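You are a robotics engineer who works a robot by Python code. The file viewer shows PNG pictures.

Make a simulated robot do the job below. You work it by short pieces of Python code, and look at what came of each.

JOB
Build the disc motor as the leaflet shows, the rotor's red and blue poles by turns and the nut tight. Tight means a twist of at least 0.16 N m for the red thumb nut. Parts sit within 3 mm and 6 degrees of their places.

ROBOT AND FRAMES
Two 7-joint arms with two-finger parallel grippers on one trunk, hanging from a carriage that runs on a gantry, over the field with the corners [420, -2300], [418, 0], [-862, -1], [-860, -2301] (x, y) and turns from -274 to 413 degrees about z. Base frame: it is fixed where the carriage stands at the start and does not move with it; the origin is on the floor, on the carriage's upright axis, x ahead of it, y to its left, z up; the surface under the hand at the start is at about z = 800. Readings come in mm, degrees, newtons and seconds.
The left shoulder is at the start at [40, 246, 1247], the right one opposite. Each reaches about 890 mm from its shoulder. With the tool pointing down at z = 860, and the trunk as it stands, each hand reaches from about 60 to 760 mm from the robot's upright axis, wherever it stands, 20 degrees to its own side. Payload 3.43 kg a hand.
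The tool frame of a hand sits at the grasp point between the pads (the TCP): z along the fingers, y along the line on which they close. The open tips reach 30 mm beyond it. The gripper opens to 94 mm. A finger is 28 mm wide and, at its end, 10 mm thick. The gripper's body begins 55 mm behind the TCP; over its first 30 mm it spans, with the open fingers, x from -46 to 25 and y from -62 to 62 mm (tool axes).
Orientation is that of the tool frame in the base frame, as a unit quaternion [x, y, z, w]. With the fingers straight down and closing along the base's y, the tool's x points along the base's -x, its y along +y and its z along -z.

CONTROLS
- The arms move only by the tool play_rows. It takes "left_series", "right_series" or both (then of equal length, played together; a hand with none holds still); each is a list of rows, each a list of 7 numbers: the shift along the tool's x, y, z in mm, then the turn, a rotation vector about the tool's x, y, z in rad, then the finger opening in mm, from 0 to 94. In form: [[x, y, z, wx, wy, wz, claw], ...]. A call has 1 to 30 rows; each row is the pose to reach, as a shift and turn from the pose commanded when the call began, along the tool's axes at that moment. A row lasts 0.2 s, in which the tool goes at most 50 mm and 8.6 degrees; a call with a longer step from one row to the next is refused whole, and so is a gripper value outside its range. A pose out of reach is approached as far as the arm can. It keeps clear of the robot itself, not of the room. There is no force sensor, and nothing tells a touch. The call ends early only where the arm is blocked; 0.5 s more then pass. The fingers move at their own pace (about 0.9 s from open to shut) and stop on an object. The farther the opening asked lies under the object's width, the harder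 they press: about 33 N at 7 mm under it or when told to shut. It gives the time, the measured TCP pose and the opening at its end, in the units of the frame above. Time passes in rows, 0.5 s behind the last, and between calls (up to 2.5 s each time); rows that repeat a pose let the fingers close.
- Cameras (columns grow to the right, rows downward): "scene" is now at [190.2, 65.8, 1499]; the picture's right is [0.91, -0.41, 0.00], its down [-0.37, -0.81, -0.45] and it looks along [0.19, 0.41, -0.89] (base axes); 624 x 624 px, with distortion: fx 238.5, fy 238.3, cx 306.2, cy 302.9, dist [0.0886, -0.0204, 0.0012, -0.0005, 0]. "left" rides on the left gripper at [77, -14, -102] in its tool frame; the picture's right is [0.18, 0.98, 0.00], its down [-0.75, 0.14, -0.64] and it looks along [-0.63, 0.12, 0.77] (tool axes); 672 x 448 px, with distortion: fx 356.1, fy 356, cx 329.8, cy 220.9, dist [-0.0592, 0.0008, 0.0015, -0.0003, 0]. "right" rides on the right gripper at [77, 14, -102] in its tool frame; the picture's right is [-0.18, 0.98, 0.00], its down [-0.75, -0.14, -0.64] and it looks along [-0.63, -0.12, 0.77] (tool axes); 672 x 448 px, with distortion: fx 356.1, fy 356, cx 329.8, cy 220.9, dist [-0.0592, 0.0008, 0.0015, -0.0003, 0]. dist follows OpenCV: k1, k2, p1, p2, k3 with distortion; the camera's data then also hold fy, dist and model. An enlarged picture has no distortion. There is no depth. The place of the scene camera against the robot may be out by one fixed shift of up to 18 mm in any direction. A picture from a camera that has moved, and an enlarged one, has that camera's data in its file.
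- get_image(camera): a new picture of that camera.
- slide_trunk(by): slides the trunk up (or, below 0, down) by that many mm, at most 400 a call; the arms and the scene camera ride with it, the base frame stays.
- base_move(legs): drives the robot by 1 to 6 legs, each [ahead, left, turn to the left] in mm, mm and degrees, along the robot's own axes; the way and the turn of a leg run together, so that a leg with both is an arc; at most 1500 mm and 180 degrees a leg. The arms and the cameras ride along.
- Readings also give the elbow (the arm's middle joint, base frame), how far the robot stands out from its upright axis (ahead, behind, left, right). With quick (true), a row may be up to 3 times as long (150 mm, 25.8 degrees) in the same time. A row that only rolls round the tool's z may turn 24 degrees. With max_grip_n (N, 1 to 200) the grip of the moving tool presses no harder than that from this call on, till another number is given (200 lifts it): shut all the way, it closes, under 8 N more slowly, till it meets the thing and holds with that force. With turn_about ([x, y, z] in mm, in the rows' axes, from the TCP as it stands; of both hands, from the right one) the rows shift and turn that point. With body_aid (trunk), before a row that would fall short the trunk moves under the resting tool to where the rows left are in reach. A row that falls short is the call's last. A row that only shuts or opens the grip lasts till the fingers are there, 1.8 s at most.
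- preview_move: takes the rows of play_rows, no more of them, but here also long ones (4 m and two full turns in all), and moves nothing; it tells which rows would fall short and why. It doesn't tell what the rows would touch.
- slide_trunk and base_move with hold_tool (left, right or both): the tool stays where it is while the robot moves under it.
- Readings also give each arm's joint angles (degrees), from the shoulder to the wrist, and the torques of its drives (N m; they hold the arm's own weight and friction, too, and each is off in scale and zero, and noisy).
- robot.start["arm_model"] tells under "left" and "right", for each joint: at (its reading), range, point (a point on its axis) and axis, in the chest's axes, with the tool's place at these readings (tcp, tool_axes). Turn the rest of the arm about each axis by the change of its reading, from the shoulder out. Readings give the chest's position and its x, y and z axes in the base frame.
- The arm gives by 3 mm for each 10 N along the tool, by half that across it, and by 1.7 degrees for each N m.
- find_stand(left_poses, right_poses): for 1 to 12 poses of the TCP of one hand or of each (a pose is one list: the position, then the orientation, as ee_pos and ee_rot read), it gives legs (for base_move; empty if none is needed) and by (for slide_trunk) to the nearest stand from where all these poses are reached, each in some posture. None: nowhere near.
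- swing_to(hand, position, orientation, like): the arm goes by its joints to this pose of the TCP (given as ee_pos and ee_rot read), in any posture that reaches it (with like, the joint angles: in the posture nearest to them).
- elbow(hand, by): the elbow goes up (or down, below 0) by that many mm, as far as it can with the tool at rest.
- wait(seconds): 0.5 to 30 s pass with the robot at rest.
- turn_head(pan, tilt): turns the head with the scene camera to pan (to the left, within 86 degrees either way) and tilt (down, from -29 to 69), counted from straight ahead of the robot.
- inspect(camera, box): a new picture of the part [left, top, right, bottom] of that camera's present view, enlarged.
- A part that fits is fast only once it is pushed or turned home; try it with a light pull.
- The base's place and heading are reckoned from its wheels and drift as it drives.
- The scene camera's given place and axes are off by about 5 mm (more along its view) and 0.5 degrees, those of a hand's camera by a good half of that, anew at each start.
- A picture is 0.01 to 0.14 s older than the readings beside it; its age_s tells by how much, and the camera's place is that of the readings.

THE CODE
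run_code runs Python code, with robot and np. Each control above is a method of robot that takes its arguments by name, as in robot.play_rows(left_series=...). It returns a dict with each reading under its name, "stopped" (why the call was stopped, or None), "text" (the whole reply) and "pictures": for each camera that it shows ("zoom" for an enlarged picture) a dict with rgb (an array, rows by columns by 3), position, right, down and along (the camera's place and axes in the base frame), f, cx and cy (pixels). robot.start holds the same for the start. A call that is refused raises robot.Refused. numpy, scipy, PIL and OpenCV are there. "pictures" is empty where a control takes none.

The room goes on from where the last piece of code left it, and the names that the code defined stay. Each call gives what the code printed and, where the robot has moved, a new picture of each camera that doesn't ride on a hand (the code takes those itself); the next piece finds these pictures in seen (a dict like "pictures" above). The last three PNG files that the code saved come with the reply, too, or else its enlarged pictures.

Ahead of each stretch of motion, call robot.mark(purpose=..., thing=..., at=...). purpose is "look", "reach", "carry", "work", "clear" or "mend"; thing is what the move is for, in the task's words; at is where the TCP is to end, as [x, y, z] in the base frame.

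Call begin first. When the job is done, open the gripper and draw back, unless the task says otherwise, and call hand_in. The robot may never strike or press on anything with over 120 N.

Request:
begin()

```text
The code runs in /workdir/runs/start0.
time: 0.0
left_ee_pos: [378.2, 503.8, 1143.9]
left_ee_rot: [0.0, 1.0, 0.0, -0.001]
left_finger_gap: 93.9
left_joint angles: [-5.7, 119.7, 9.7, 106.9, -83.6, 29.0, 112.6]
left_joint torques: [10.36, 14.62, 7.78, -4.29, -0.01, -0.06, 0.1]
left_elbow: [88.7, 535.0, 1416.4]
right_ee_pos: [541.5, -374.0, 1262.8]
right_ee_rot: [0.0, 1.0, 0.001, 0.0]
right_finger_gap: 94.0
right_joint angles: [139.1, -7.1, 127.9, 70.8, 83.7, 54.7, -139.6]
right_joint torques: [22.37, -0.11, -1.76, -2.68, -0.23, -0.05, 0.37]
right_elbow: [277.3, -230.1, 1490.3]
trunk travel left (down, up): [-400.0, 381.0]
robot x, y, heading: [-0.9, -2.6, 0.0]
stands out: [595.0, 94.0, 618.0, 479.0]
chest position: [0.3, -0.7, 1246.2]
chest axes: [[1.0, 0.0, 0.0], [0.0, 1.0, 0.0], [0.0, 0.0, 1.0]]
head pan, tilt: [65.5, 63.0]
at 0 s; pictures: scene
```

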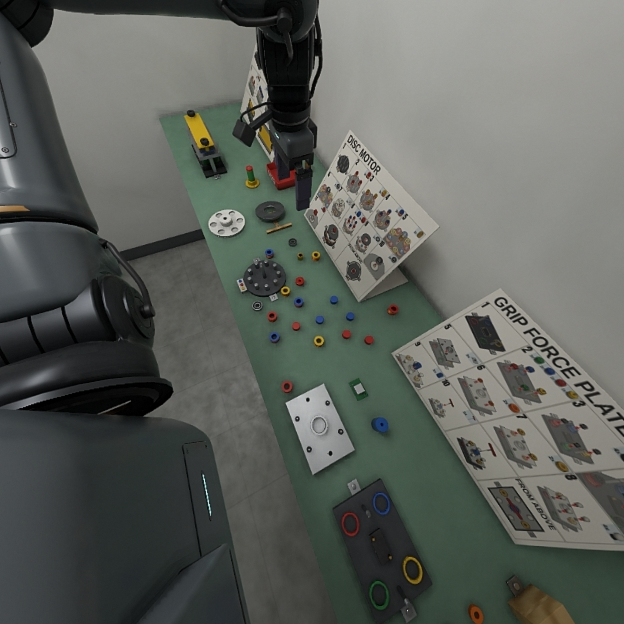

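```python
import json
print(robot.start.keys())
print(robot.start['arm_model'])
for k,v in robot.start['pictures'].items():
    print(k,{a:b for a,b in v.items() if a!='rgb'})
r=robot.inspect(camera='scene',box=[295,120,445,310])
print(r['text'])
r=robot.inspect(camera='scene',box=[195,190,365,360])
print(r['text'])
```

```text
dict_keys(['stopped', 'text', 'time', 'left_ee_pos', 'left_ee_rot', 'left_finger_gap', 'left_joint angles', 'left_joint torques', 'left_elbow', 'right_ee_pos', 'right_ee_rot', 'right_finger_gap', 'right_joint angles', 'right_joint torques', 'right_elbow', 'trunk travel left (down, up)', 'robot x, y, heading', 'stands out', 'chest position', 'chest axes', 'head pan, tilt', 'pictures', 'arm_model'])
{'left': {'at': [-5.68, 119.69, 9.67, 106.89, -83.59, 29.04, 112.63], 'range': [[-66.0, 170.0], [-23.0, 147.0], [-147.0, 147.0], [2.0, 144.0], [-84.0, 84.0], [-115.0, 115.0], [-172.0, 172.0]], 'point': [[40.0, 173.2, 0.0], [40.0, 246.2, 0.0], [45.0, 334.5, 50.1], [87.7, 537.9, 168.5], [363.8, 469.2, 156.1], [378.4, 504.2, 87.7], [378.4, 504.2, 32.7]], 'axis': [[0.0, -1.0, 0.0], [0.9951, 0.0, -0.0989], [-0.049, -0.8687, -0.4929], [0.0824, 0.4883, -0.8688], [-0.3361, -0.807, -0.4855], [-0.9232, 0.3844, 0.0001], [0.0, -0.0002, 1.0]], 'slides': [False, False, False, False, False, False, False], 'tcp': [378.4, 504.2, -102.3], 'tool_axes': [[-1.0, -0.0004, 0.0], [-0.0004, 1.0, 0.0002], [0.0, 0.0002, -1.0]]}, 'right': {'at': [139.11, -7.11, 127.9, 70.82, 83.65, 54.71, -139.63], 'range': [[-66.0, 170.0], [-23.0, 147.0], [-147.0, 147.0], [2.0, 144.0], [-84.0, 84.0], [-115.0, 115.0], [-172.0, 172.0]], 'point': [[40.0, -173.2, 0.0], [40.0, -246.2, 0.0], [106.0, -233.6, 76.3], [276.6, -228.7, 243.9], [492.0, -414.8, 251.5], [540.6, -373.5, 206.3], [540.6, -373.5, 151.3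]], 'axis': [[0.0, -1.0, 0.0], [0.756, 0.0, -0.6546], [0.6495, 0.1237, 0.7502], [0.5468, 0.6096, -0.574], [0.4398, 0.3742, 0.8164], [-0.6476, 0.762, -0.0003], [0.0004, -0.0001, -1.0]], 'slides': [False, False, False, False, False, False, False], 'tcp': [540.7, -373.5, 16.3], 'tool_axes': [[-1.0, 0.0001, -0.0004], [0.0001, 1.0, -0.0001], [0.0004, -0.0001, -1.0]]}}
scene {'position': array([ 190.2,   65.8, 1499. ]), 'right': array([ 0.9102, -0.4142,  0.    ]), 'down': array([-0.369 , -0.8108, -0.4543]), 'along': array([ 0.1882,  0.4135, -0.8908]), 'f': 238.5, 'cx': 306.2, 'cy': 302.9, 'fy': 238.3, 'dist': array([ 0.0886, -0.0204,  0.0012, -0.0005,  0.    ]), 'model': 'radial', 'age_s': 0.033}
right {'position': array([ 463.1, -359.7, 1365.6]), 'right': array([ 1.844e-01,  9.829e-01, -6.000e-04]), 'down': array([ 0.7533, -0.141 ,  0.6424]), 'along': array([ 0.6313, -0.1189, -0.7663]), 'f': 356.1, 'cx': 329.8, 'cy': 220.9, 'fy': 356.0, 'dist': array([-0.0592,  0.0008,  0.0015, -0.0003,  0.    ]), 'model': 'radial', 'age_s': 0.034}
left {'position': array([ 301.8,  490.3, 1246.9]), 'right': array([-0.1848,  0.9827, -0.001 ]), 'down': array([0.7532, 0.1423, 0.6421]), 'along': array([ 0.6313,  0.1179, -0.7666]), 'f': 356.1, 'cx': 329.8, 'cy': 220.9, 'fy': 356.0, 'dist': array([-0.0592,  0.0008,  0.0015, -0.0003,  0.    ]), 'model': 'radial', 'age_s': 0.033}
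3.41 times; it has an f, cx and cy of its own
3.72 times; it has an f, cx and cy of its own
at 0 s; pictures: 002_zoom.png, 003_zoom.png
```

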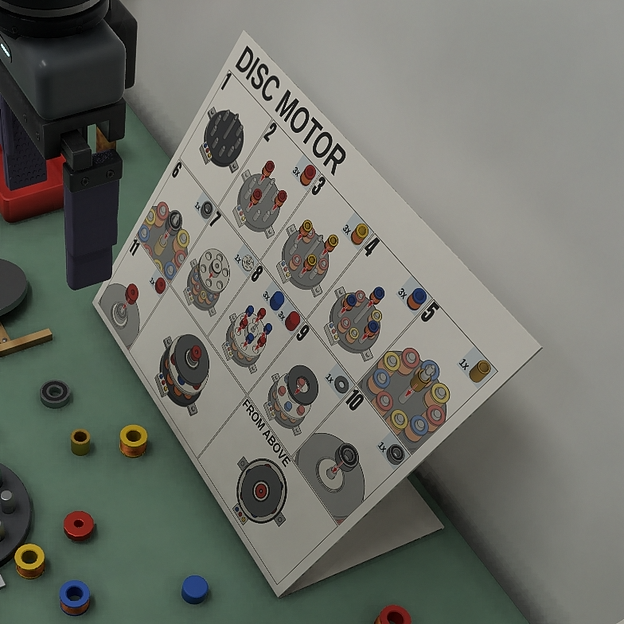

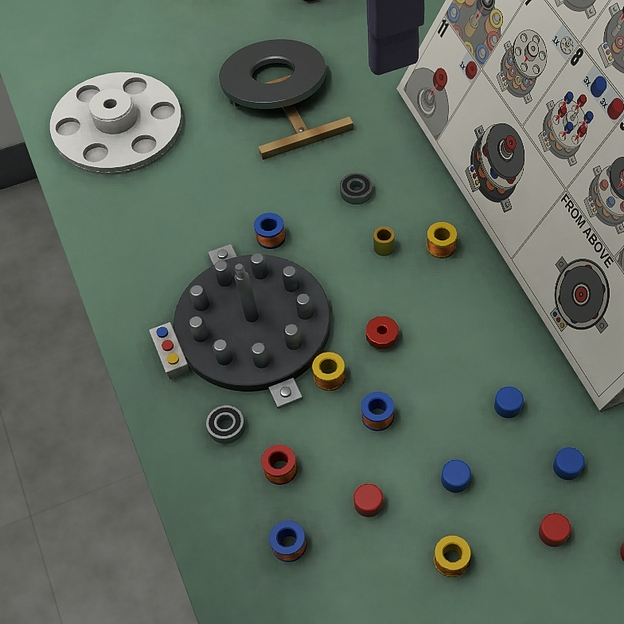

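```python
from PIL import Image
import cv2
def save(p,name,scale=1):
    im=Image.fromarray(p['rgb'])
    if scale!=1: im=im.resize((int(im.width*scale),int(im.height*scale)),Image.LANCZOS)
    im.save(name)
L0=robot.get_image(camera='left')['pictures']['left']
R0=robot.get_image(camera='right')['pictures']['right']
save(L0,'l.png',1.5);save(R0,'r.png',1.5)
```

```text
at 0 s; pictures: l.png, r.png
```

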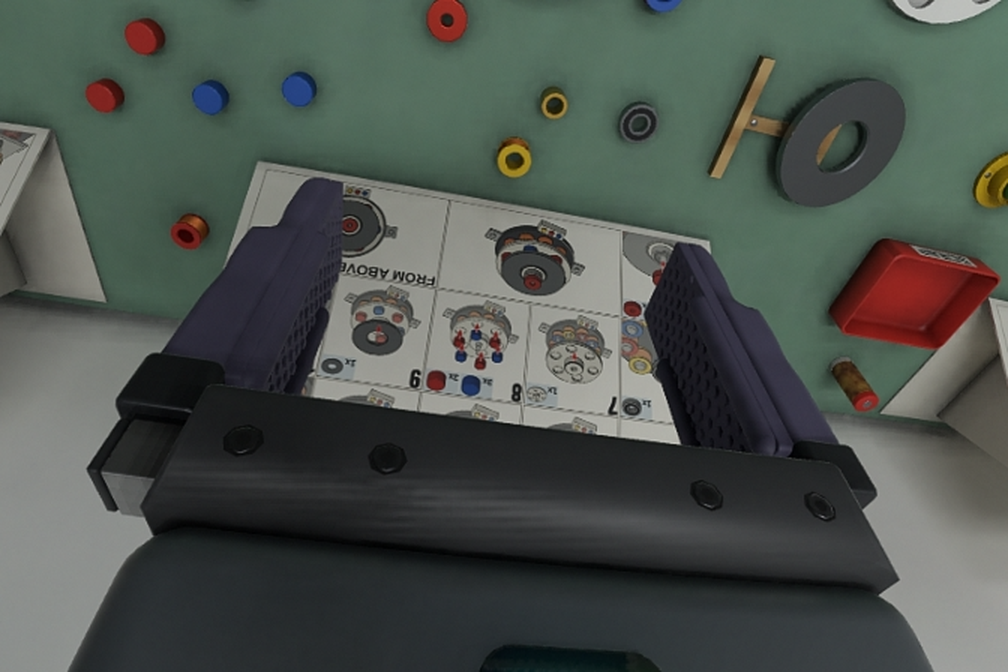

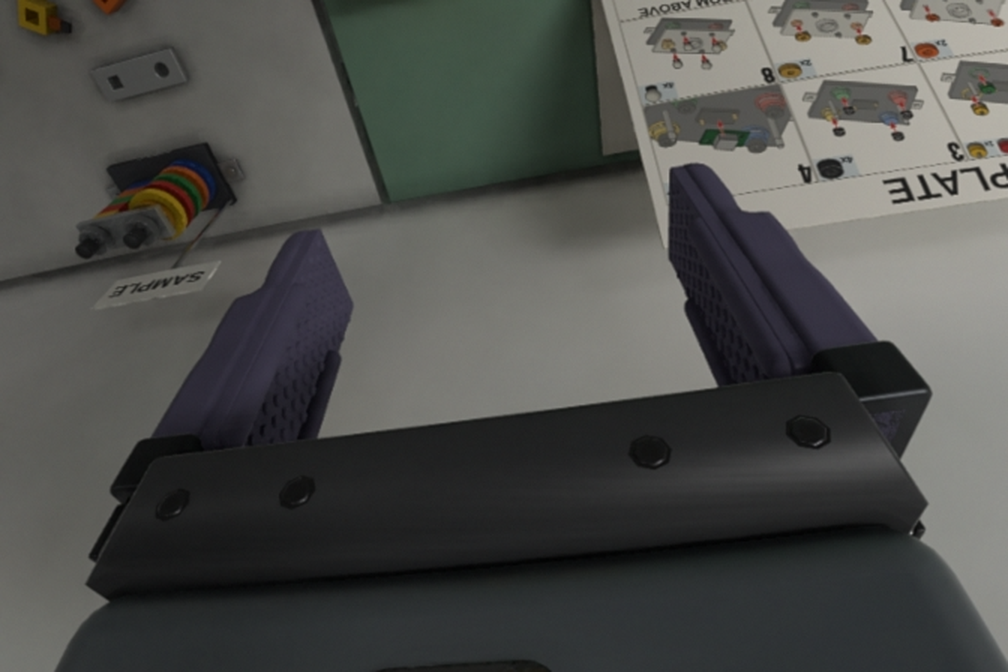

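```python
def ray(p,u,v):
    if 'dist' in p and p.get('dist') is not None and np.any(p['dist']):
        K=np.array([[p['f'],0,p['cx']],[0,p.get('fy',p['f']),p['cy']],[0,0,1.]])
        xy=cv2.undistortPointsIter(np.array([[[u,v]]],float),K,np.array(p['dist'],float),None,None,(cv2.TERM_CRITERIA_COUNT|cv2.TERM_CRITERIA_EPS,100,1e-9))[0,0]
    else:
        xy=[(u-p['cx'])/p['f'],(v-p['cy'])/p.get('fy',p['f'])]
    d=xy[0]*np.array(p['right'])+xy[1]*np.array(p['down'])+np.array(p['along'])
    return d/np.linalg.norm(d)
def hit(p,u,v,z):
    d=ray(p,u,v); o=np.array(p['position'],float)
    return o+d*(z-o[2])/d[2]
def proj(p,P):
    P=np.atleast_2d(np.array(P,float))-np.array(p['position'])
    c=np.stack([P@np.array(p['right']),P@np.array(p['down']),P@np.array(p['along'])],1)
    x=c[:,0]/c[:,2];y=c[:,1]/c[:,2]
    if 'dist' in p and p.get('dist') is not None:
        k1,k2,p1,p2,k3=p['dist']; r2=x*x+y*y
        f=1+k1*r2+k2*r2*r2+k3*r2**3
        x,y=x*f+2*p1*x*y+p2*(r2+2*x*x), y*f+p1*(r2+2*y*y)+2*p2*x*y
    return np.stack([p['cx']+p['f']*x,p['cy']+p.get('fy',p['f'])*y],1)
def tri(obs):
    A=np.zeros((3,3));b=np.zeros(3)
    for p,u,v in obs:
        d=ray(p,u,v);M=np.eye(3)-np.outer(d,d);A+=M;b+=M@np.array(p['position'])
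    X=np.linalg.solve(A,b)
    res=[np.linalg.norm(np.cross(X-np.array(p['position']),ray(p,u,v))) for p,u,v in obs]
    return X,res
def zoom(cam,box):
    return robot.inspect(camera=cam,box=[int(b) for b in box])['pictures']['zoom']
Z1=zoom('scene',[295,120,445,310])
print({a:b for a,b in Z1.items() if a!='rgb'})
S0=robot.start['pictures']['scene']
cs=[(245,30),(543,348),(277,597),(92,302)]
# homography on rays (scene camera undistorted)
def nxy(p,u,v):
    d=ray(p,u,v); return np.array([d@S0['right'],d@S0['down']])/(d@S0['along'])
W,H=1800,1300
src=np.array([nxy(Z1,*c) for c in cs],np.float32)
Hm=cv2.getPerspectiveTransform(np.array([[0,0],[W,0],[W,H],[0,H]],np.float32),src)
uu,vv=np.meshgrid(np.arange(W),np.arange(H))
q=np.stack([uu.ravel(),vv.ravel(),np.ones(W*H)],1)@Hm.T
q=q[:,:2]/q[:,2:]
P=np.array(S0['position'])+500*(q[:,:1]*S0['right']+q[:,1:]*S0['down']+S0['along'])
out=np.zeros((H,W,3),np.uint8);best=np.full((H,W),1e9)
for cx,cy in [(345,160),(325,205),(370,200),(405,230),(345,245),(375,265),(355,280)]:
    z=zoom('scene',[cx-45,cy-45,cx+45,cy+45])
    uv=proj(z,P).reshape(H,W,2).astype(np.float32)
    im=cv2.remap(z['rgb'],uv[...,0],uv[...,1],cv2.INTER_CUBIC)
    d=np.maximum(abs(uv[...,0]-312),abs(uv[...,1]-312))
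    m=(d<best)&(d<312);out[m]=im[m];best[m]=d[m]
Image.fromarray(out).save('leaf.png')
Image.fromarray(out[130:560,:1100]).resize((1650,645),Image.LANCZOS).save('leaf1.png')
Image.fromarray(out[130:950,700:]).resize((1650,1230),Image.LANCZOS).save('leaf2.png')
```

```text
{'position': array([ 190.2,   65.8, 1499. ]), 'right': array([ 0.9102, -0.4142,  0.    ]), 'down': array([-0.369 , -0.8108, -0.4543]), 'along': array([ 0.1882,  0.4135, -0.8908]), 'f': 812.4, 'cx': 100.5, 'cy': 599.6, 'age_s': 0.033}
at 0 s; pictures: leaf.png, leaf1.png, leaf2.png
```

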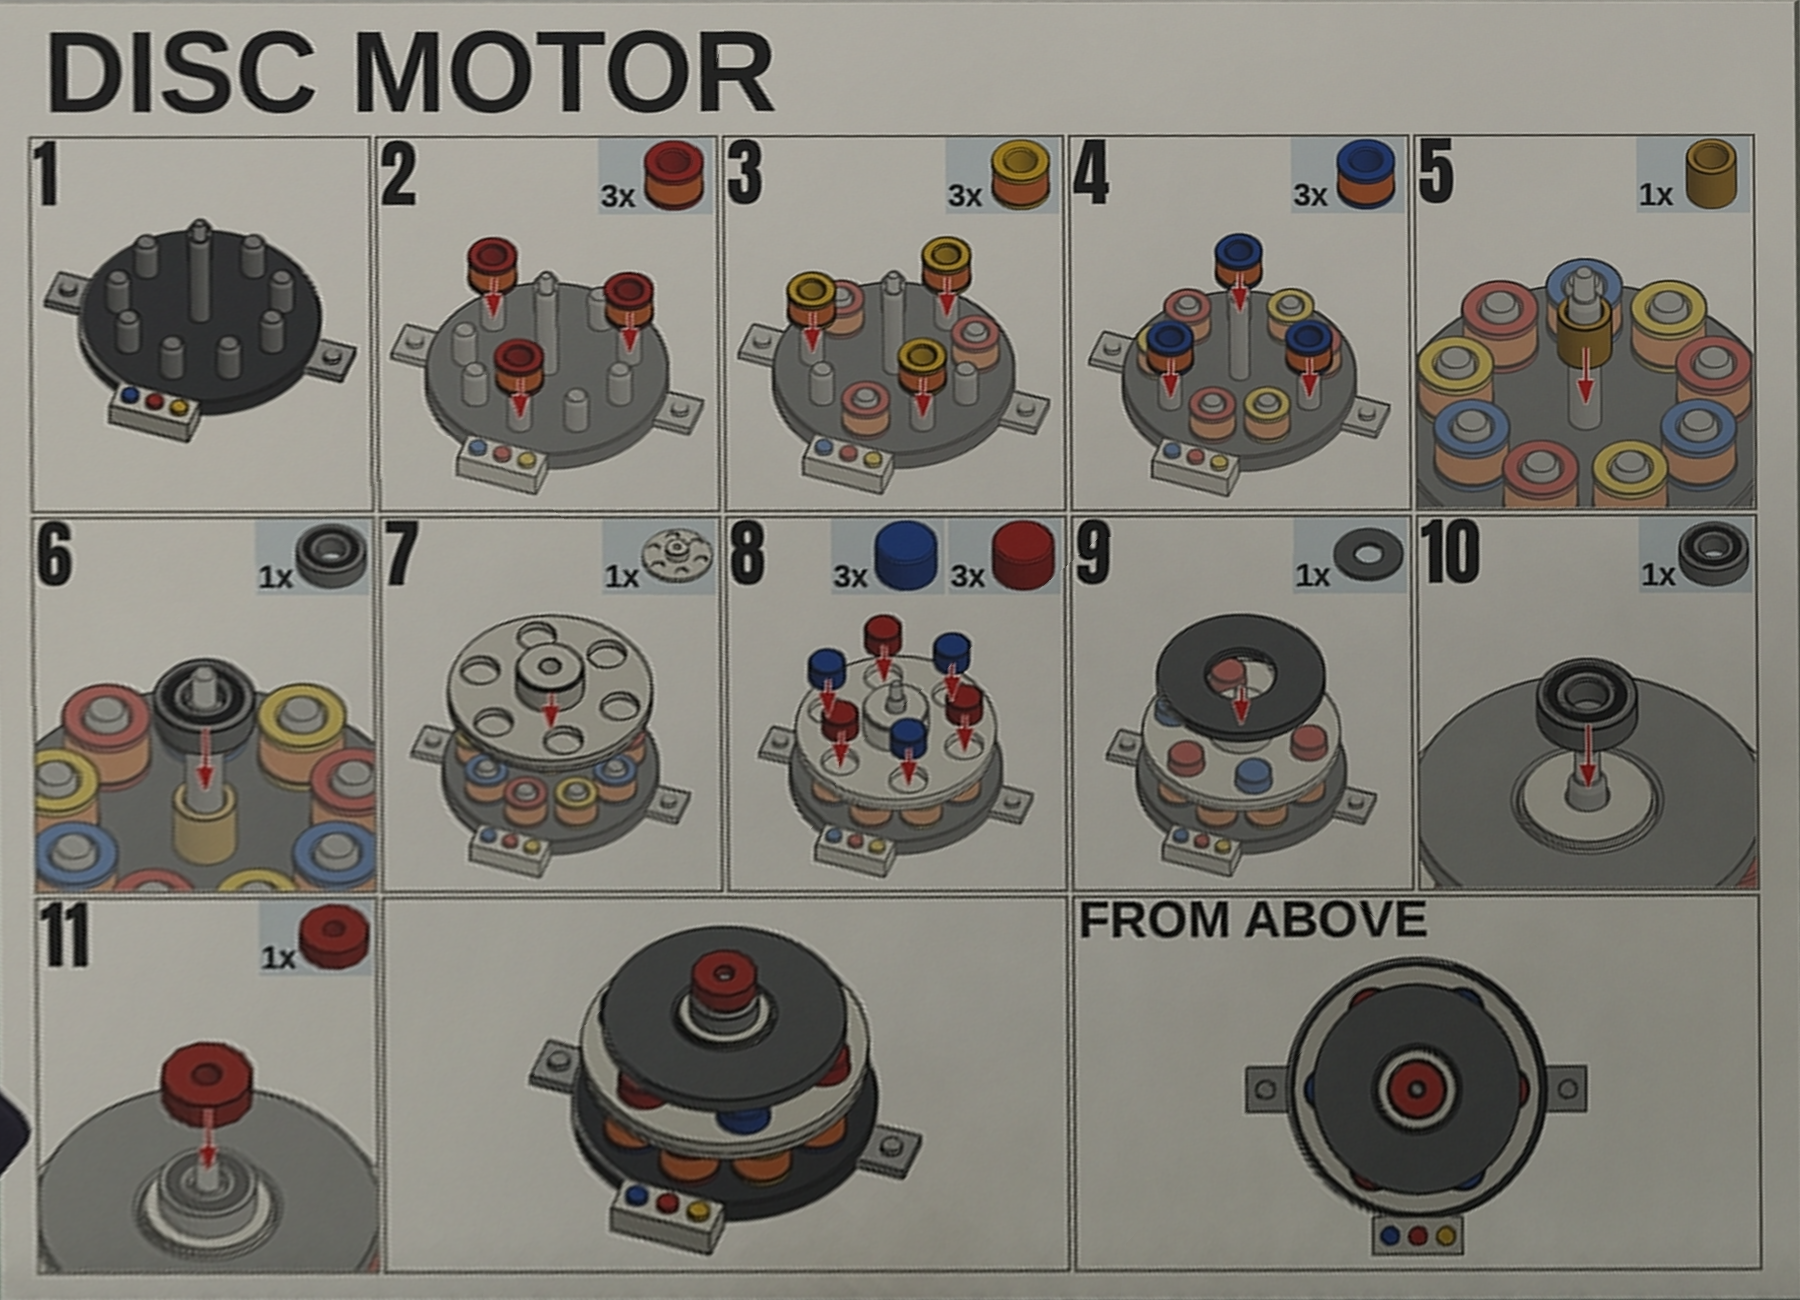

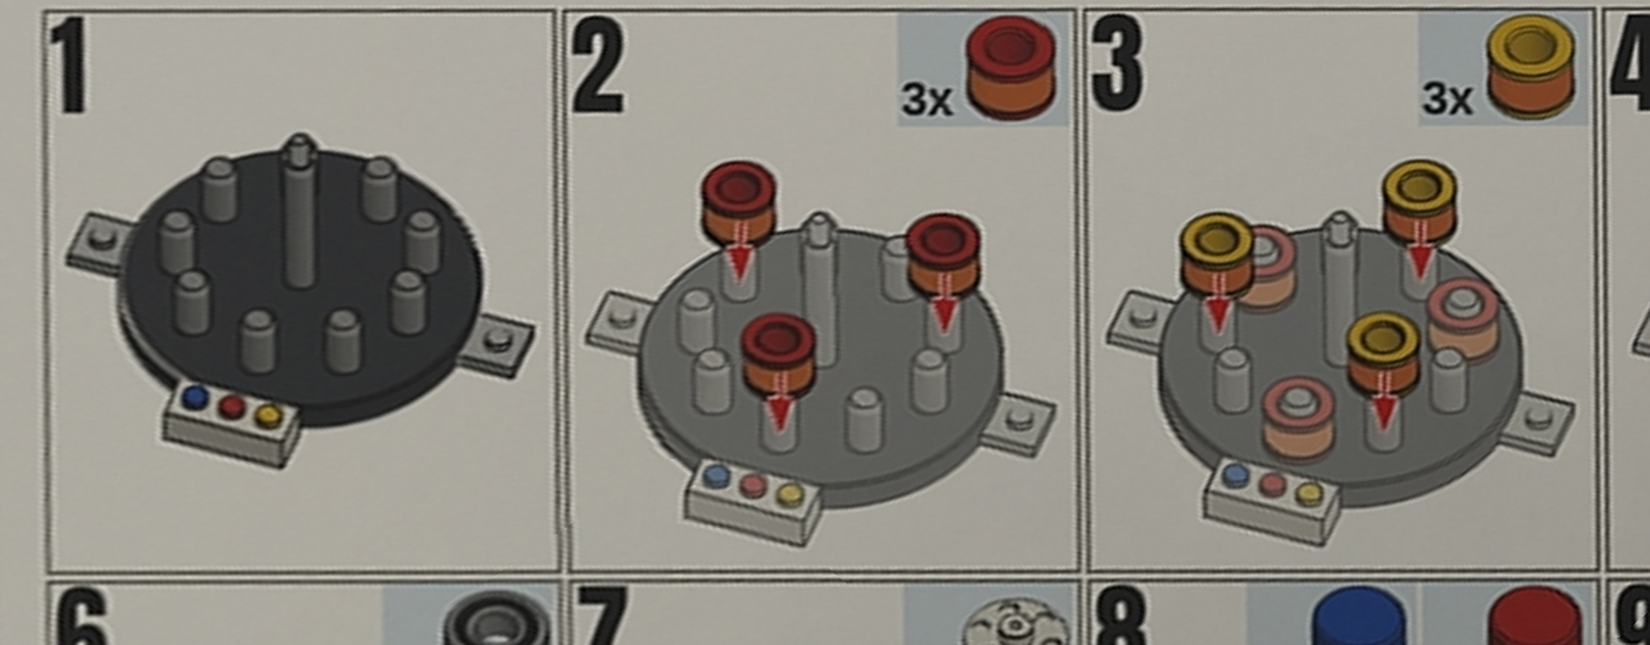

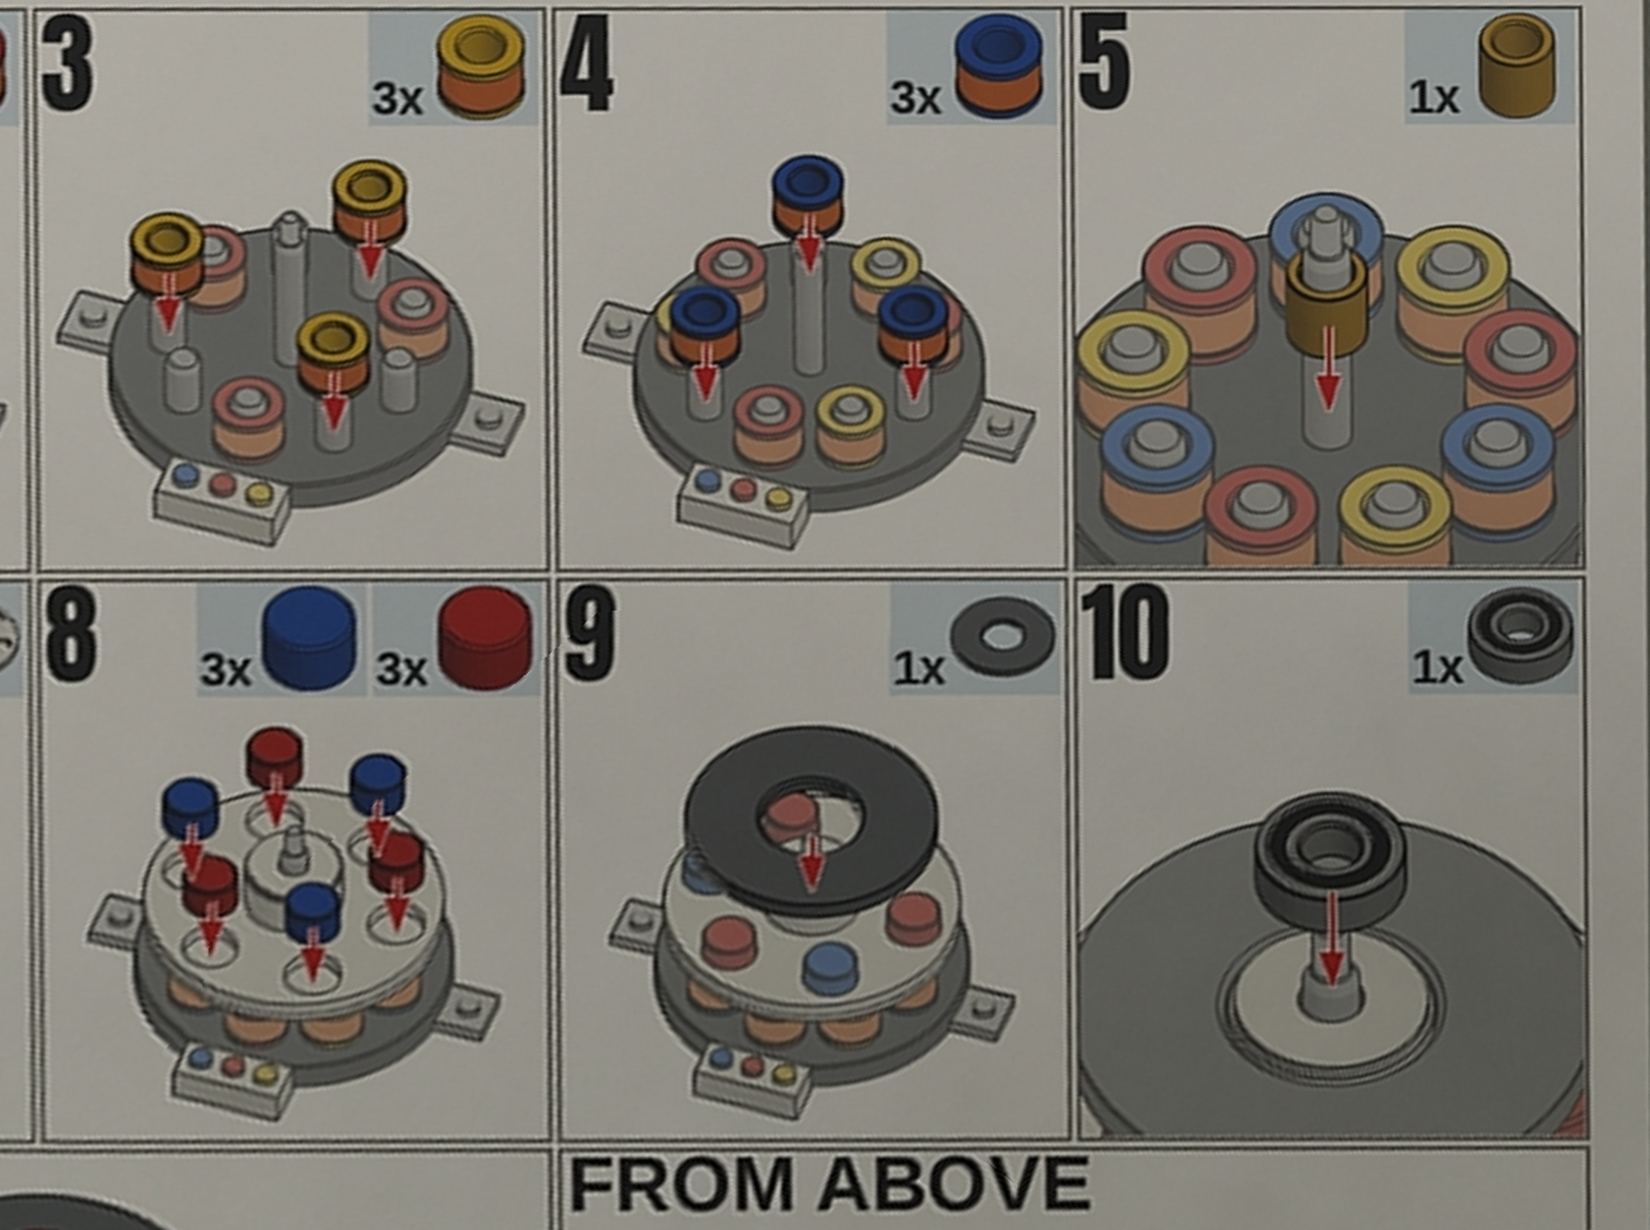

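```python
def ortho(zs,x0,x1,y0,y1,z,s=2.0):
    # picture: up = +x, left = +y
    W=int((y1-y0)*s);H=int((x1-x0)*s)
    uu,vv=np.meshgrid(np.arange(W),np.arange(H))
    P=np.stack([x1-vv.ravel()/s,y1-uu.ravel()/s,np.full(W*H,z)],1)
    out=np.zeros((H,W,3),np.uint8);best=np.full((H,W),1e9)
    for zz in zs:
        uv=proj(zz,P).reshape(H,W,2).astype(np.float32)
        h,w=zz['rgb'].shape[:2]
        im=cv2.remap(zz['rgb'],uv[...,0],uv[...,1],cv2.INTER_CUBIC)
        d=np.maximum(abs(uv[...,0]-w/2)/(w/2),abs(uv[...,1]-h/2)/(h/2))
        m=(d<best)&(d<1);out[m]=im[m];best[m]=d[m]
    return out
def grid(out,x0,x1,y0,y1,s,step=50):
    o=out.copy()
    for x in np.arange(np.ceil(x0/step)*step,x1,step):
        v=int((x1-x)*s);cv2.line(o,(0,v),(12,v),(255,255,255),1);cv2.putText(o,str(int(x)),(14,v+4),0,0.45,(255,255,255),1)
        for y in np.arange(np.ceil(y0/step)*step,y1,step):
            cv2.drawMarker(o,(int((y1-y)*s),v),(255,255,255),cv2.MARKER_CROSS,7,1)
    for y in np.arange(np.ceil(y0/step)*step,y1,step):
        u=int((y1-y)*s);cv2.putText(o,str(int(y)),(u-14,14),0,0.45,(255,255,255),1)
    return o
ZS=[zoom('scene',[cx-52,cy-52,cx+52,cy+52]) for cx in (230,300,370) for cy in (160,230,300,370)]
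o=ortho(ZS,100,650,0,950,800,1.9)
Image.fromarray(grid(o,100,650,0,950,1.9)).save('top.png')
ZB=zoom('scene',[230,245,300,315]);save(ZB,'base.png',2)
```

```text
at 0 s; pictures: top.png, base.png
```

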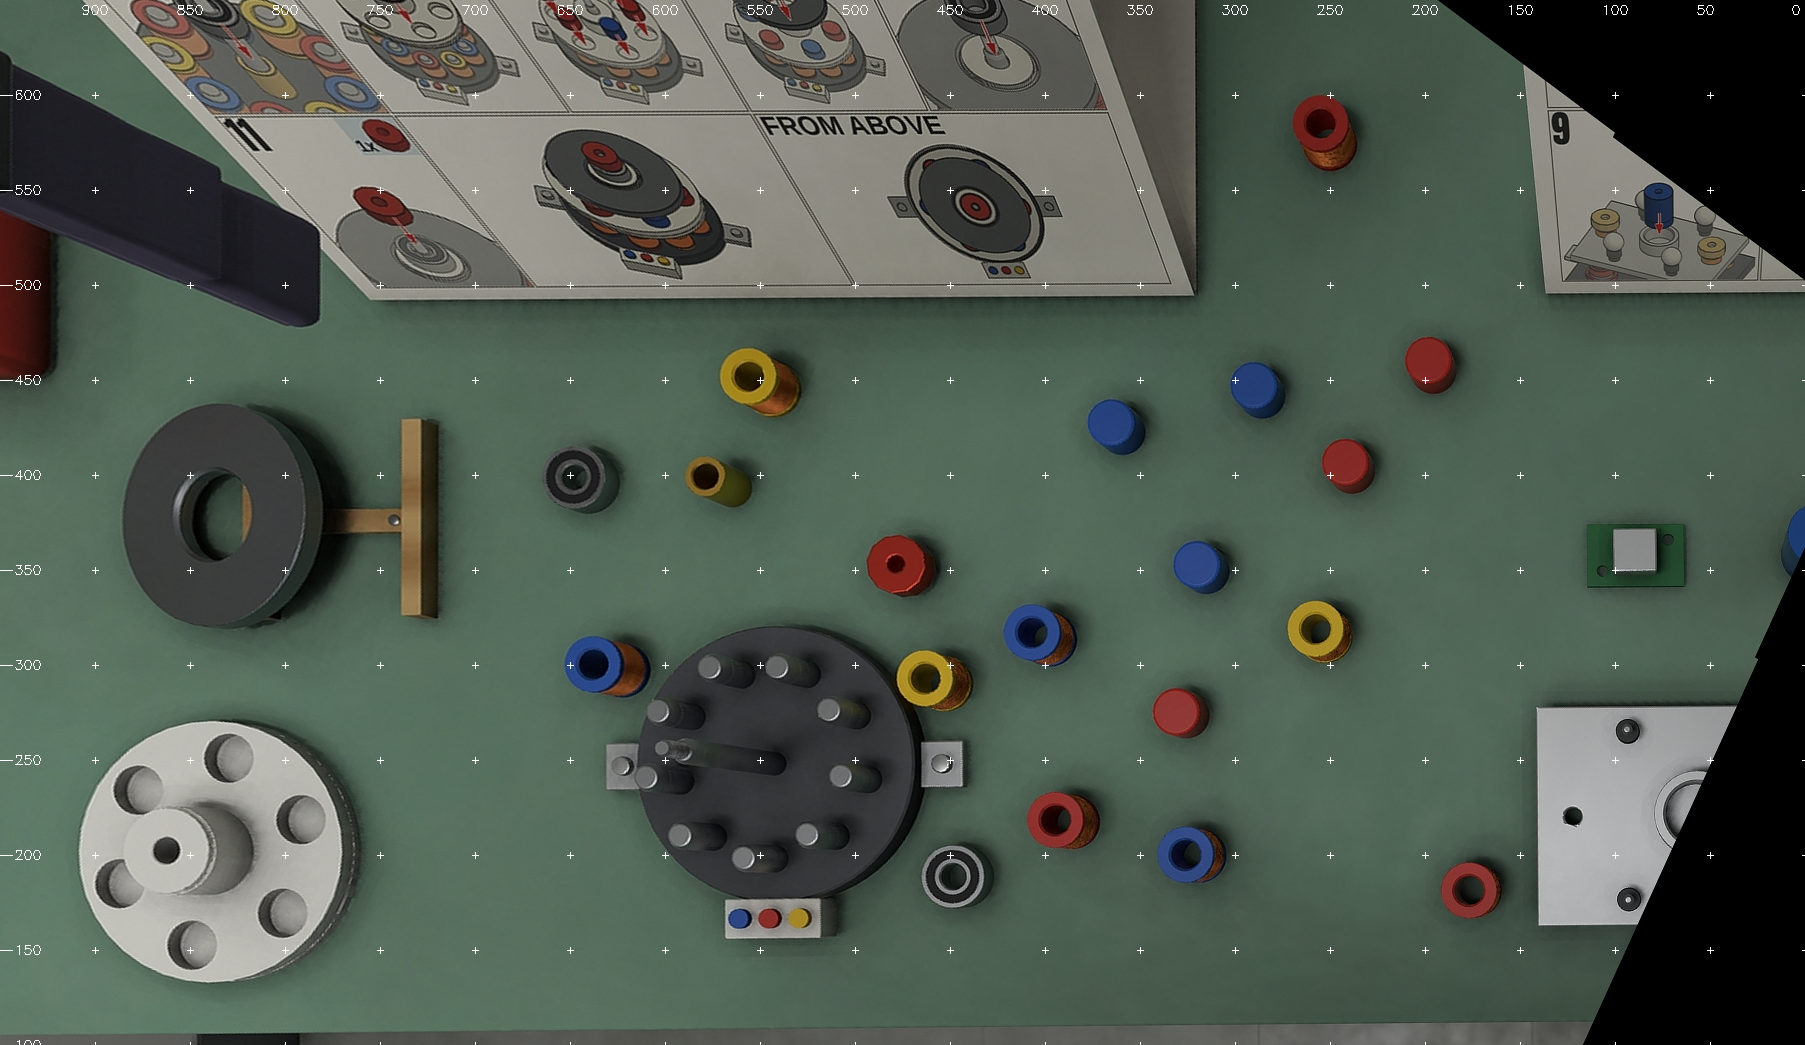

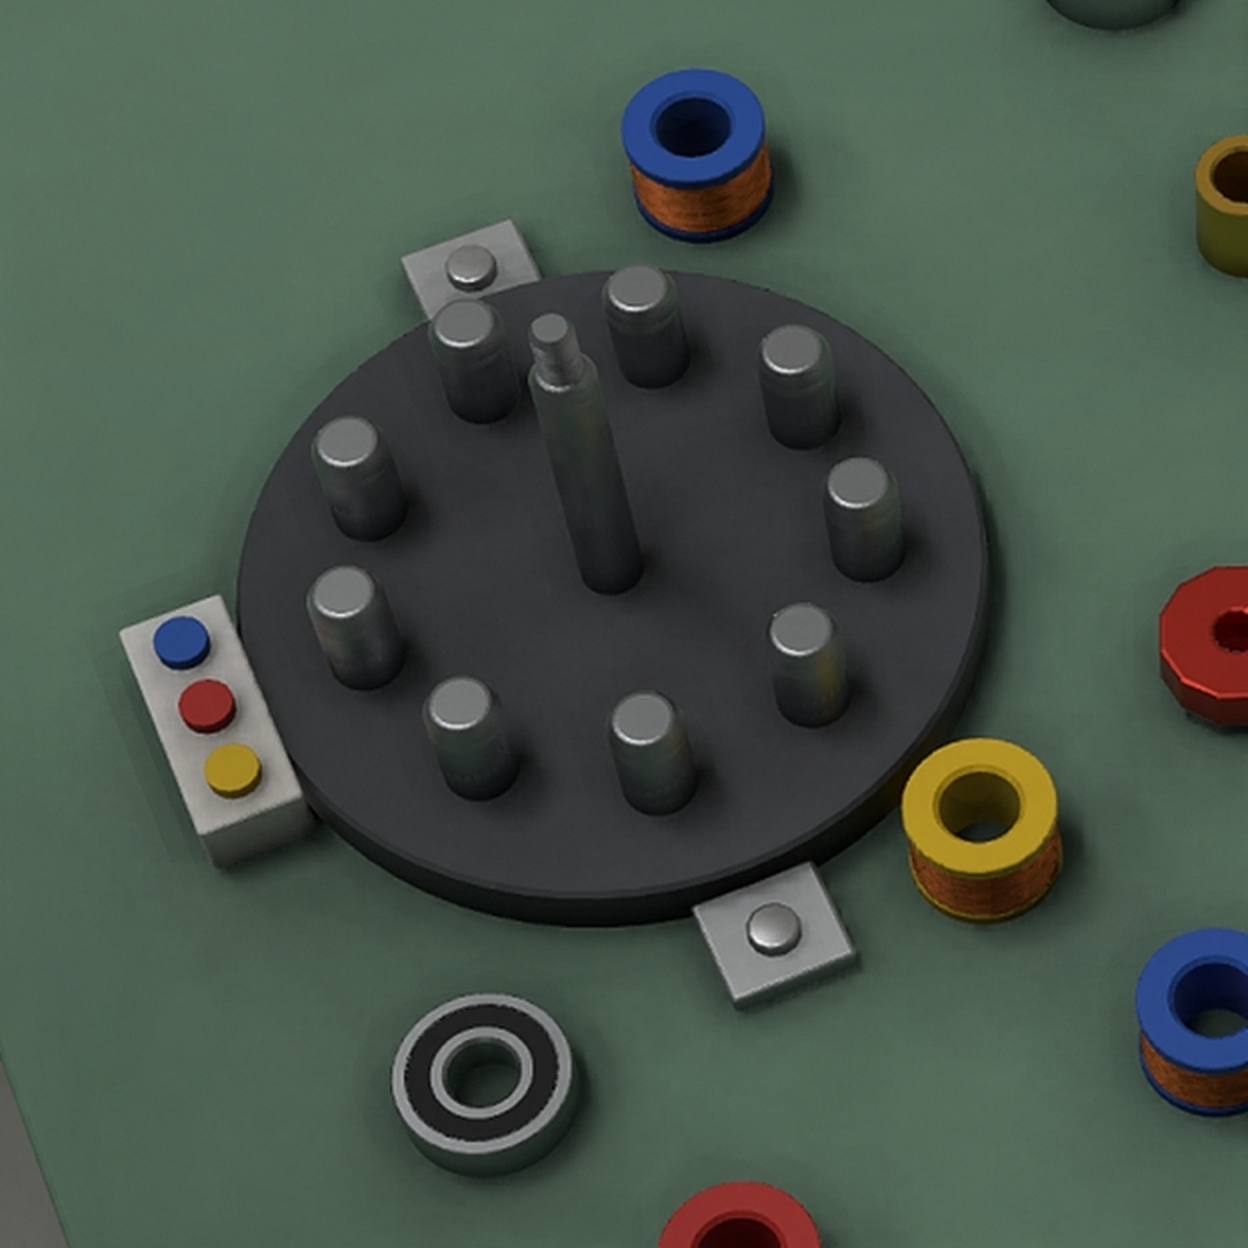

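```python
Zr_s=zoom('scene',[245,188,300,243]);save(Zr_s,'a.png',1.5)
Zr_l=zoom('left',[460,20,630,160]);save(Zr_l,'b.png',1.5)
Zf=zoom('scene',[225,90,345,215]);save(Zf,'c.png',1.5)
print(Zr_s['rgb'].shape,Zr_l['rgb'].shape,Zr_l['f'],Zr_s['f'])
```

```text
(624, 624, 3) (448, 672, 3) 1024.8 2732.4
at 0 s; pictures: a.png, b.png, c.png
```

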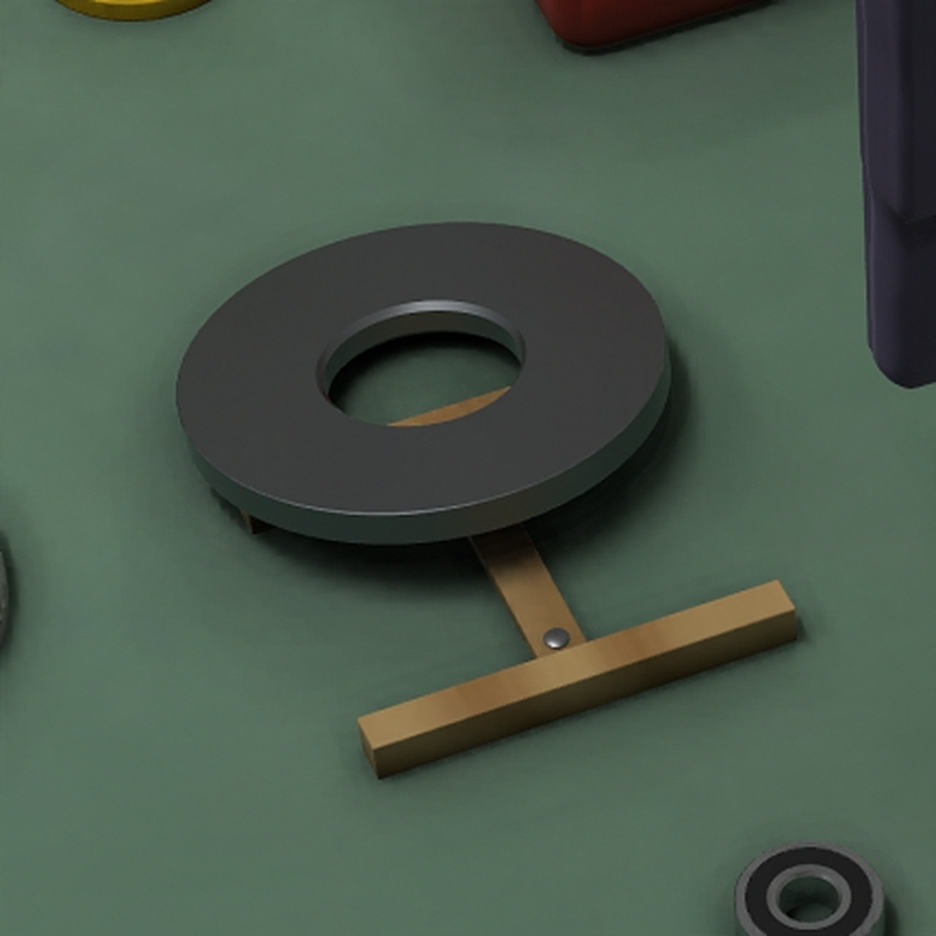

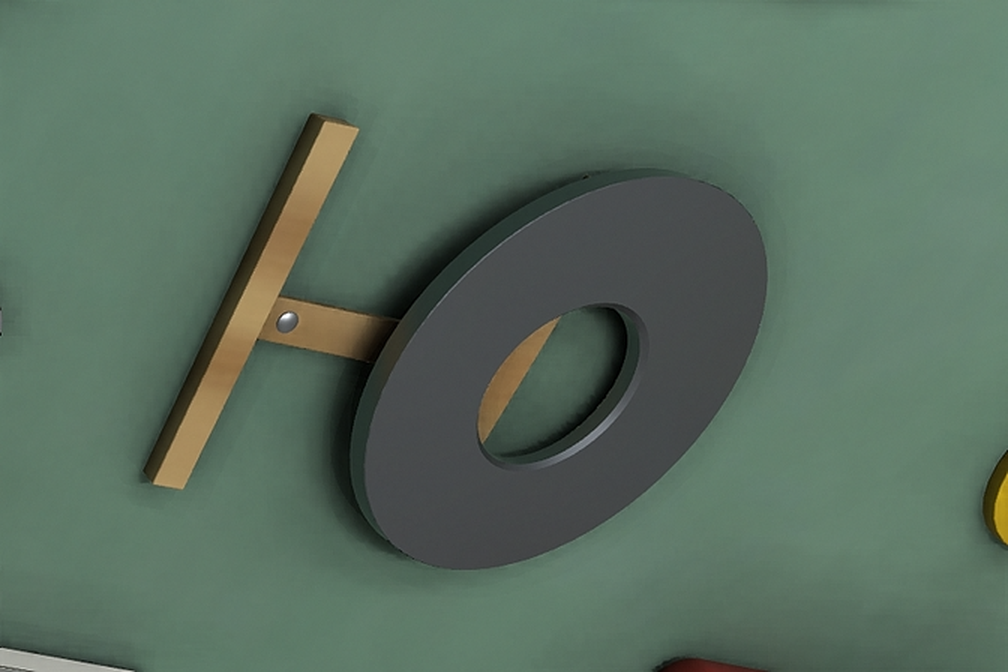

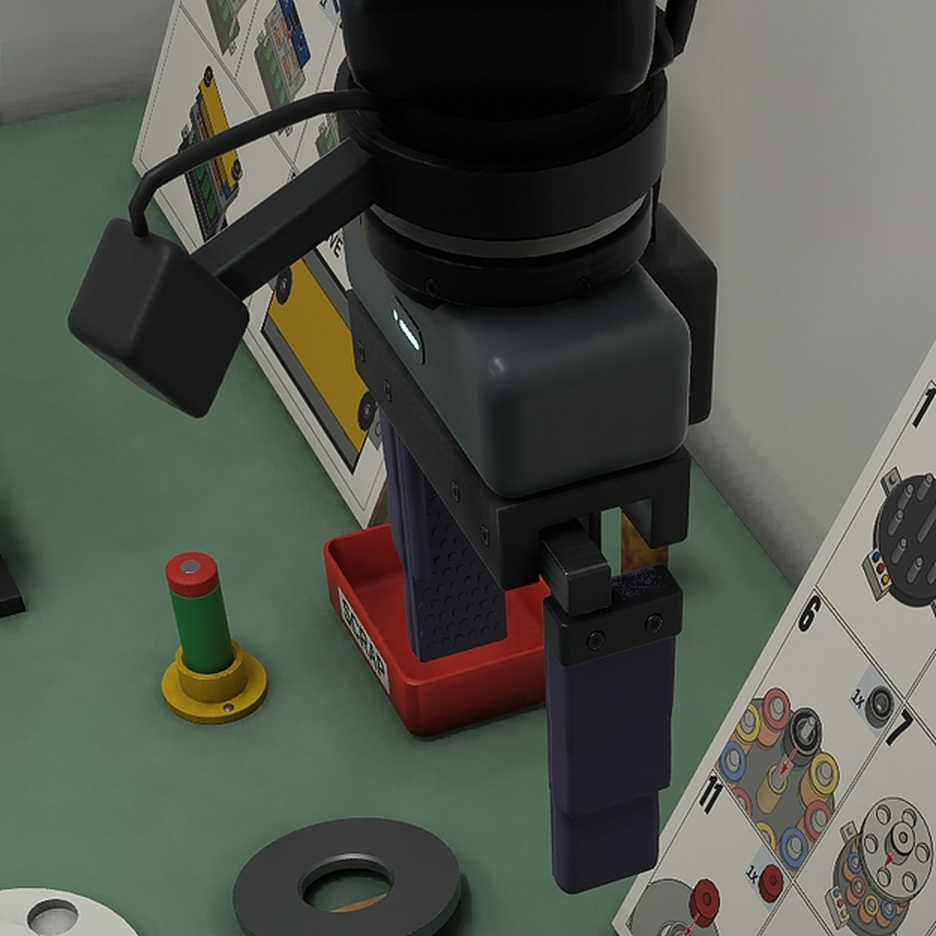

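```python
import time
from scipy.spatial.transform import Rotation as Rot, Slerp
from scipy.optimize import least_squares
from scipy.ndimage import map_coordinates, gaussian_filter
def zoom_at(cam,p,P,half_mm):
    uv=proj(p,P)[0]; d=np.linalg.norm(np.array(P)-p['position'])
    h,w=p['rgb'].shape[:2]
    hp=max(half_mm*p['f']/d,8)
    a=w/h
    box=[uv[0]-hp*a,uv[1]-hp,uv[0]+hp*a,uv[1]+hp]
    dx=max(0,-box[0])-max(0,box[2]-w);dy=max(0,-box[1])-max(0,box[3]-h)
    box=[max(0,box[0]+dx),max(0,box[1]+dy),min(w,box[2]+dx),min(h,box[3]+dy)]
    return zoom(cam,np.round(box))
def circ(c,r,n=72,N=(0,0,1),a0=0,a1=360):
    N=np.array(N,float);N/=np.linalg.norm(N)
    e1=np.array([1.,0,0])-N[0]*N;e1/=np.linalg.norm(e1);e2=np.cross(N,e1)
    t=np.radians(np.linspace(a0,a1,n,endpoint=False))
    D=np.outer(np.cos(t),e1)+np.outer(np.sin(t),e2)
    return np.array(c)+r*D,D
def edges(p,c,r,w=2.0,n=90,N=(0,0,1),sign=0,sig=1.0,chan=None,a0=0,a1=360):
    img=p['rgb'].astype(float)
    if chan is not None: img=(img@np.array(chan,float))[...,None]
    img=gaussian_filter(img,(sig,sig,0))
    P,D=circ(c,r,n,N,a0,a1); s=np.linspace(-w,w,61); out=[];st=[]
    h,wd=img.shape[:2]
    for Pi,Di in zip(P,D):
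        uv=proj(p,Pi+np.outer(s,Di))
        if uv.min()<2 or uv[:,0].max()>wd-3 or uv[:,1].max()>h-3: continue
        pr=np.stack([map_coordinates(img[...,k],[uv[:,1],uv[:,0]],order=3,prefilter=False) for k in range(img.shape[2])],1)
        g=np.gradient(pr,axis=0)
        m=np.linalg.norm(g,axis=1) if sign==0 else sign*g.sum(1)
        i=np.argmax(m)
        if i<=1 or i>=len(s)-2: continue
        den=m[i-1]-2*m[i]+m[i+1]; f=i+(0.5*(m[i-1]-m[i+1])/den if den else 0)
        out.append([np.interp(f,np.arange(len(s)),uv[:,0]),np.interp(f,np.arange(len(s)),uv[:,1])]);st.append(m[i])
    return np.array(out),np.array(st)
def rays(p,uv):
    uv=np.array(uv,float)
    if p.get('dist') is not None: return np.array([ray(p,*q) for q in uv])
    x=(uv[:,0]-p['cx'])/p['f'];y=(uv[:,1]-p['cy'])/p.get('fy',p['f'])
    d=np.outer(x,p['right'])+np.outer(y,p['down'])+p['along']
    return d/np.linalg.norm(d,axis=1)[:,None]
def hits(p,uv,z):
    d=rays(p,uv);o=np.array(p['position']);return o+d*((z-o[2])/d[:,2])[:,None]
def fitc(p,c,r,w=2.0,it=3,fixr=False,**k):
    c=np.array(c,float)
    for i in range(it):
        uv,st=edges(p,c,r,w=w if i==0 else max(w/2**i,0.6),**k)
        Q=hits(p,uv,c[2])[:,:2]
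        f=lambda x:np.linalg.norm(Q-x[:2],axis=1)-(r if fixr else x[2])
        s=least_squares(f,[c[0],c[1],r],loss='cauchy',f_scale=0.15)
        c[:2]=s.x[:2]; r=r if fixr else s.x[2]
    e=f(s.x); g=abs(e)<0.3
    return dict(c=c,r=r,rms=float(np.sqrt(np.mean(e[g]**2))),n=int(g.sum()),uv=uv[g],p=p)
def draw(p,circs,scale=1,pts=None):
    im=cv2.resize(p['rgb'],None,fx=scale,fy=scale,interpolation=cv2.INTER_CUBIC)
    for cc in circs:
        P,_=circ(cc[0],cc[1],48,cc[2] if len(cc)>2 else (0,0,1))
        for u in proj(p,P): cv2.circle(im,(int(round(((u[0]+.5)*scale-.5)*8)),int(round(((u[1]+.5)*scale-.5)*8))),7,(0,255,0),-1,cv2.LINE_AA,3)
    if pts is not None:
        for u in pts: cv2.circle(im,(int(round(((u[0]+.5)*scale-.5)*8)),int(round(((u[1]+.5)*scale-.5)*8))),7,(255,0,255),-1,cv2.LINE_AA,3)
    return im
def sheet(ims,name,cols=3):
    h=max(i.shape[0] for i in ims);w=max(i.shape[1] for i in ims);rows=(len(ims)+cols-1)//cols
    o=np.zeros((rows*h,min(cols,len(ims))*w,3),np.uint8)
    for k,i in enumerate(ims): o[k//cols*h:k//cols*h+i.shape[0],k%cols*w:k%cols*w+i.shape[1]]=i
    Image.fromarray(o).save(name)
def otop(u,v): return np.array([650-v/1.9,950-u/1.9,800.])
def onz(P,z,p=S0):
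    o=np.array(p['position']);return o+(P-o)*(z-o[2])/(P[2]-o[2])
tops={'y1':(748,376,14,(514,157)),'bear1':(574,477,15,(637,121)),'slv':(705,476,9,(554,103)),'nut':(895,564,15,(447,19)),'pb1':(1111,423,12,(298,88)),'pb2':(1254,386,12,(209,96)),'pr1':(1429,360,12,(102,94)),'pr2':(1345,463,12,(143,35)),'r3':(1320,123,14,(187,232))}
for k,(u,v,r,l) in tops.items():
    us=proj(S0,otop(u,v))[0]
    X,res=tri([(S0,*us),(L0,l[0]/1.5-.17,l[1]/1.5-.17)])
    print(k,X.round(1),np.round(res,1))
```

```text
y1 [449.7 534.5 834.8] [9.9 9.9]
bear1 [401.6 621.4 834.2] [12.4 12.4]
slv [401.8 556.2 833.3] [11.8 11.8]
nut [362.6 470.  815.3] [12.7 12.7]
pb1 [433.7 361.3 812.1] [9.9 9.9]
pb2 [453.8 288.6 807.7] [9.1 9.1]
pr1 [467.9 197.8 803.7] [8.1 8.1]
pr2 [415.2 241.5 803.9] [9.6 9.6]
r3 [584.7 253.1 813.8] [6.3 6.3]
at 0 s; pictures: none, as the robot has not moved
```

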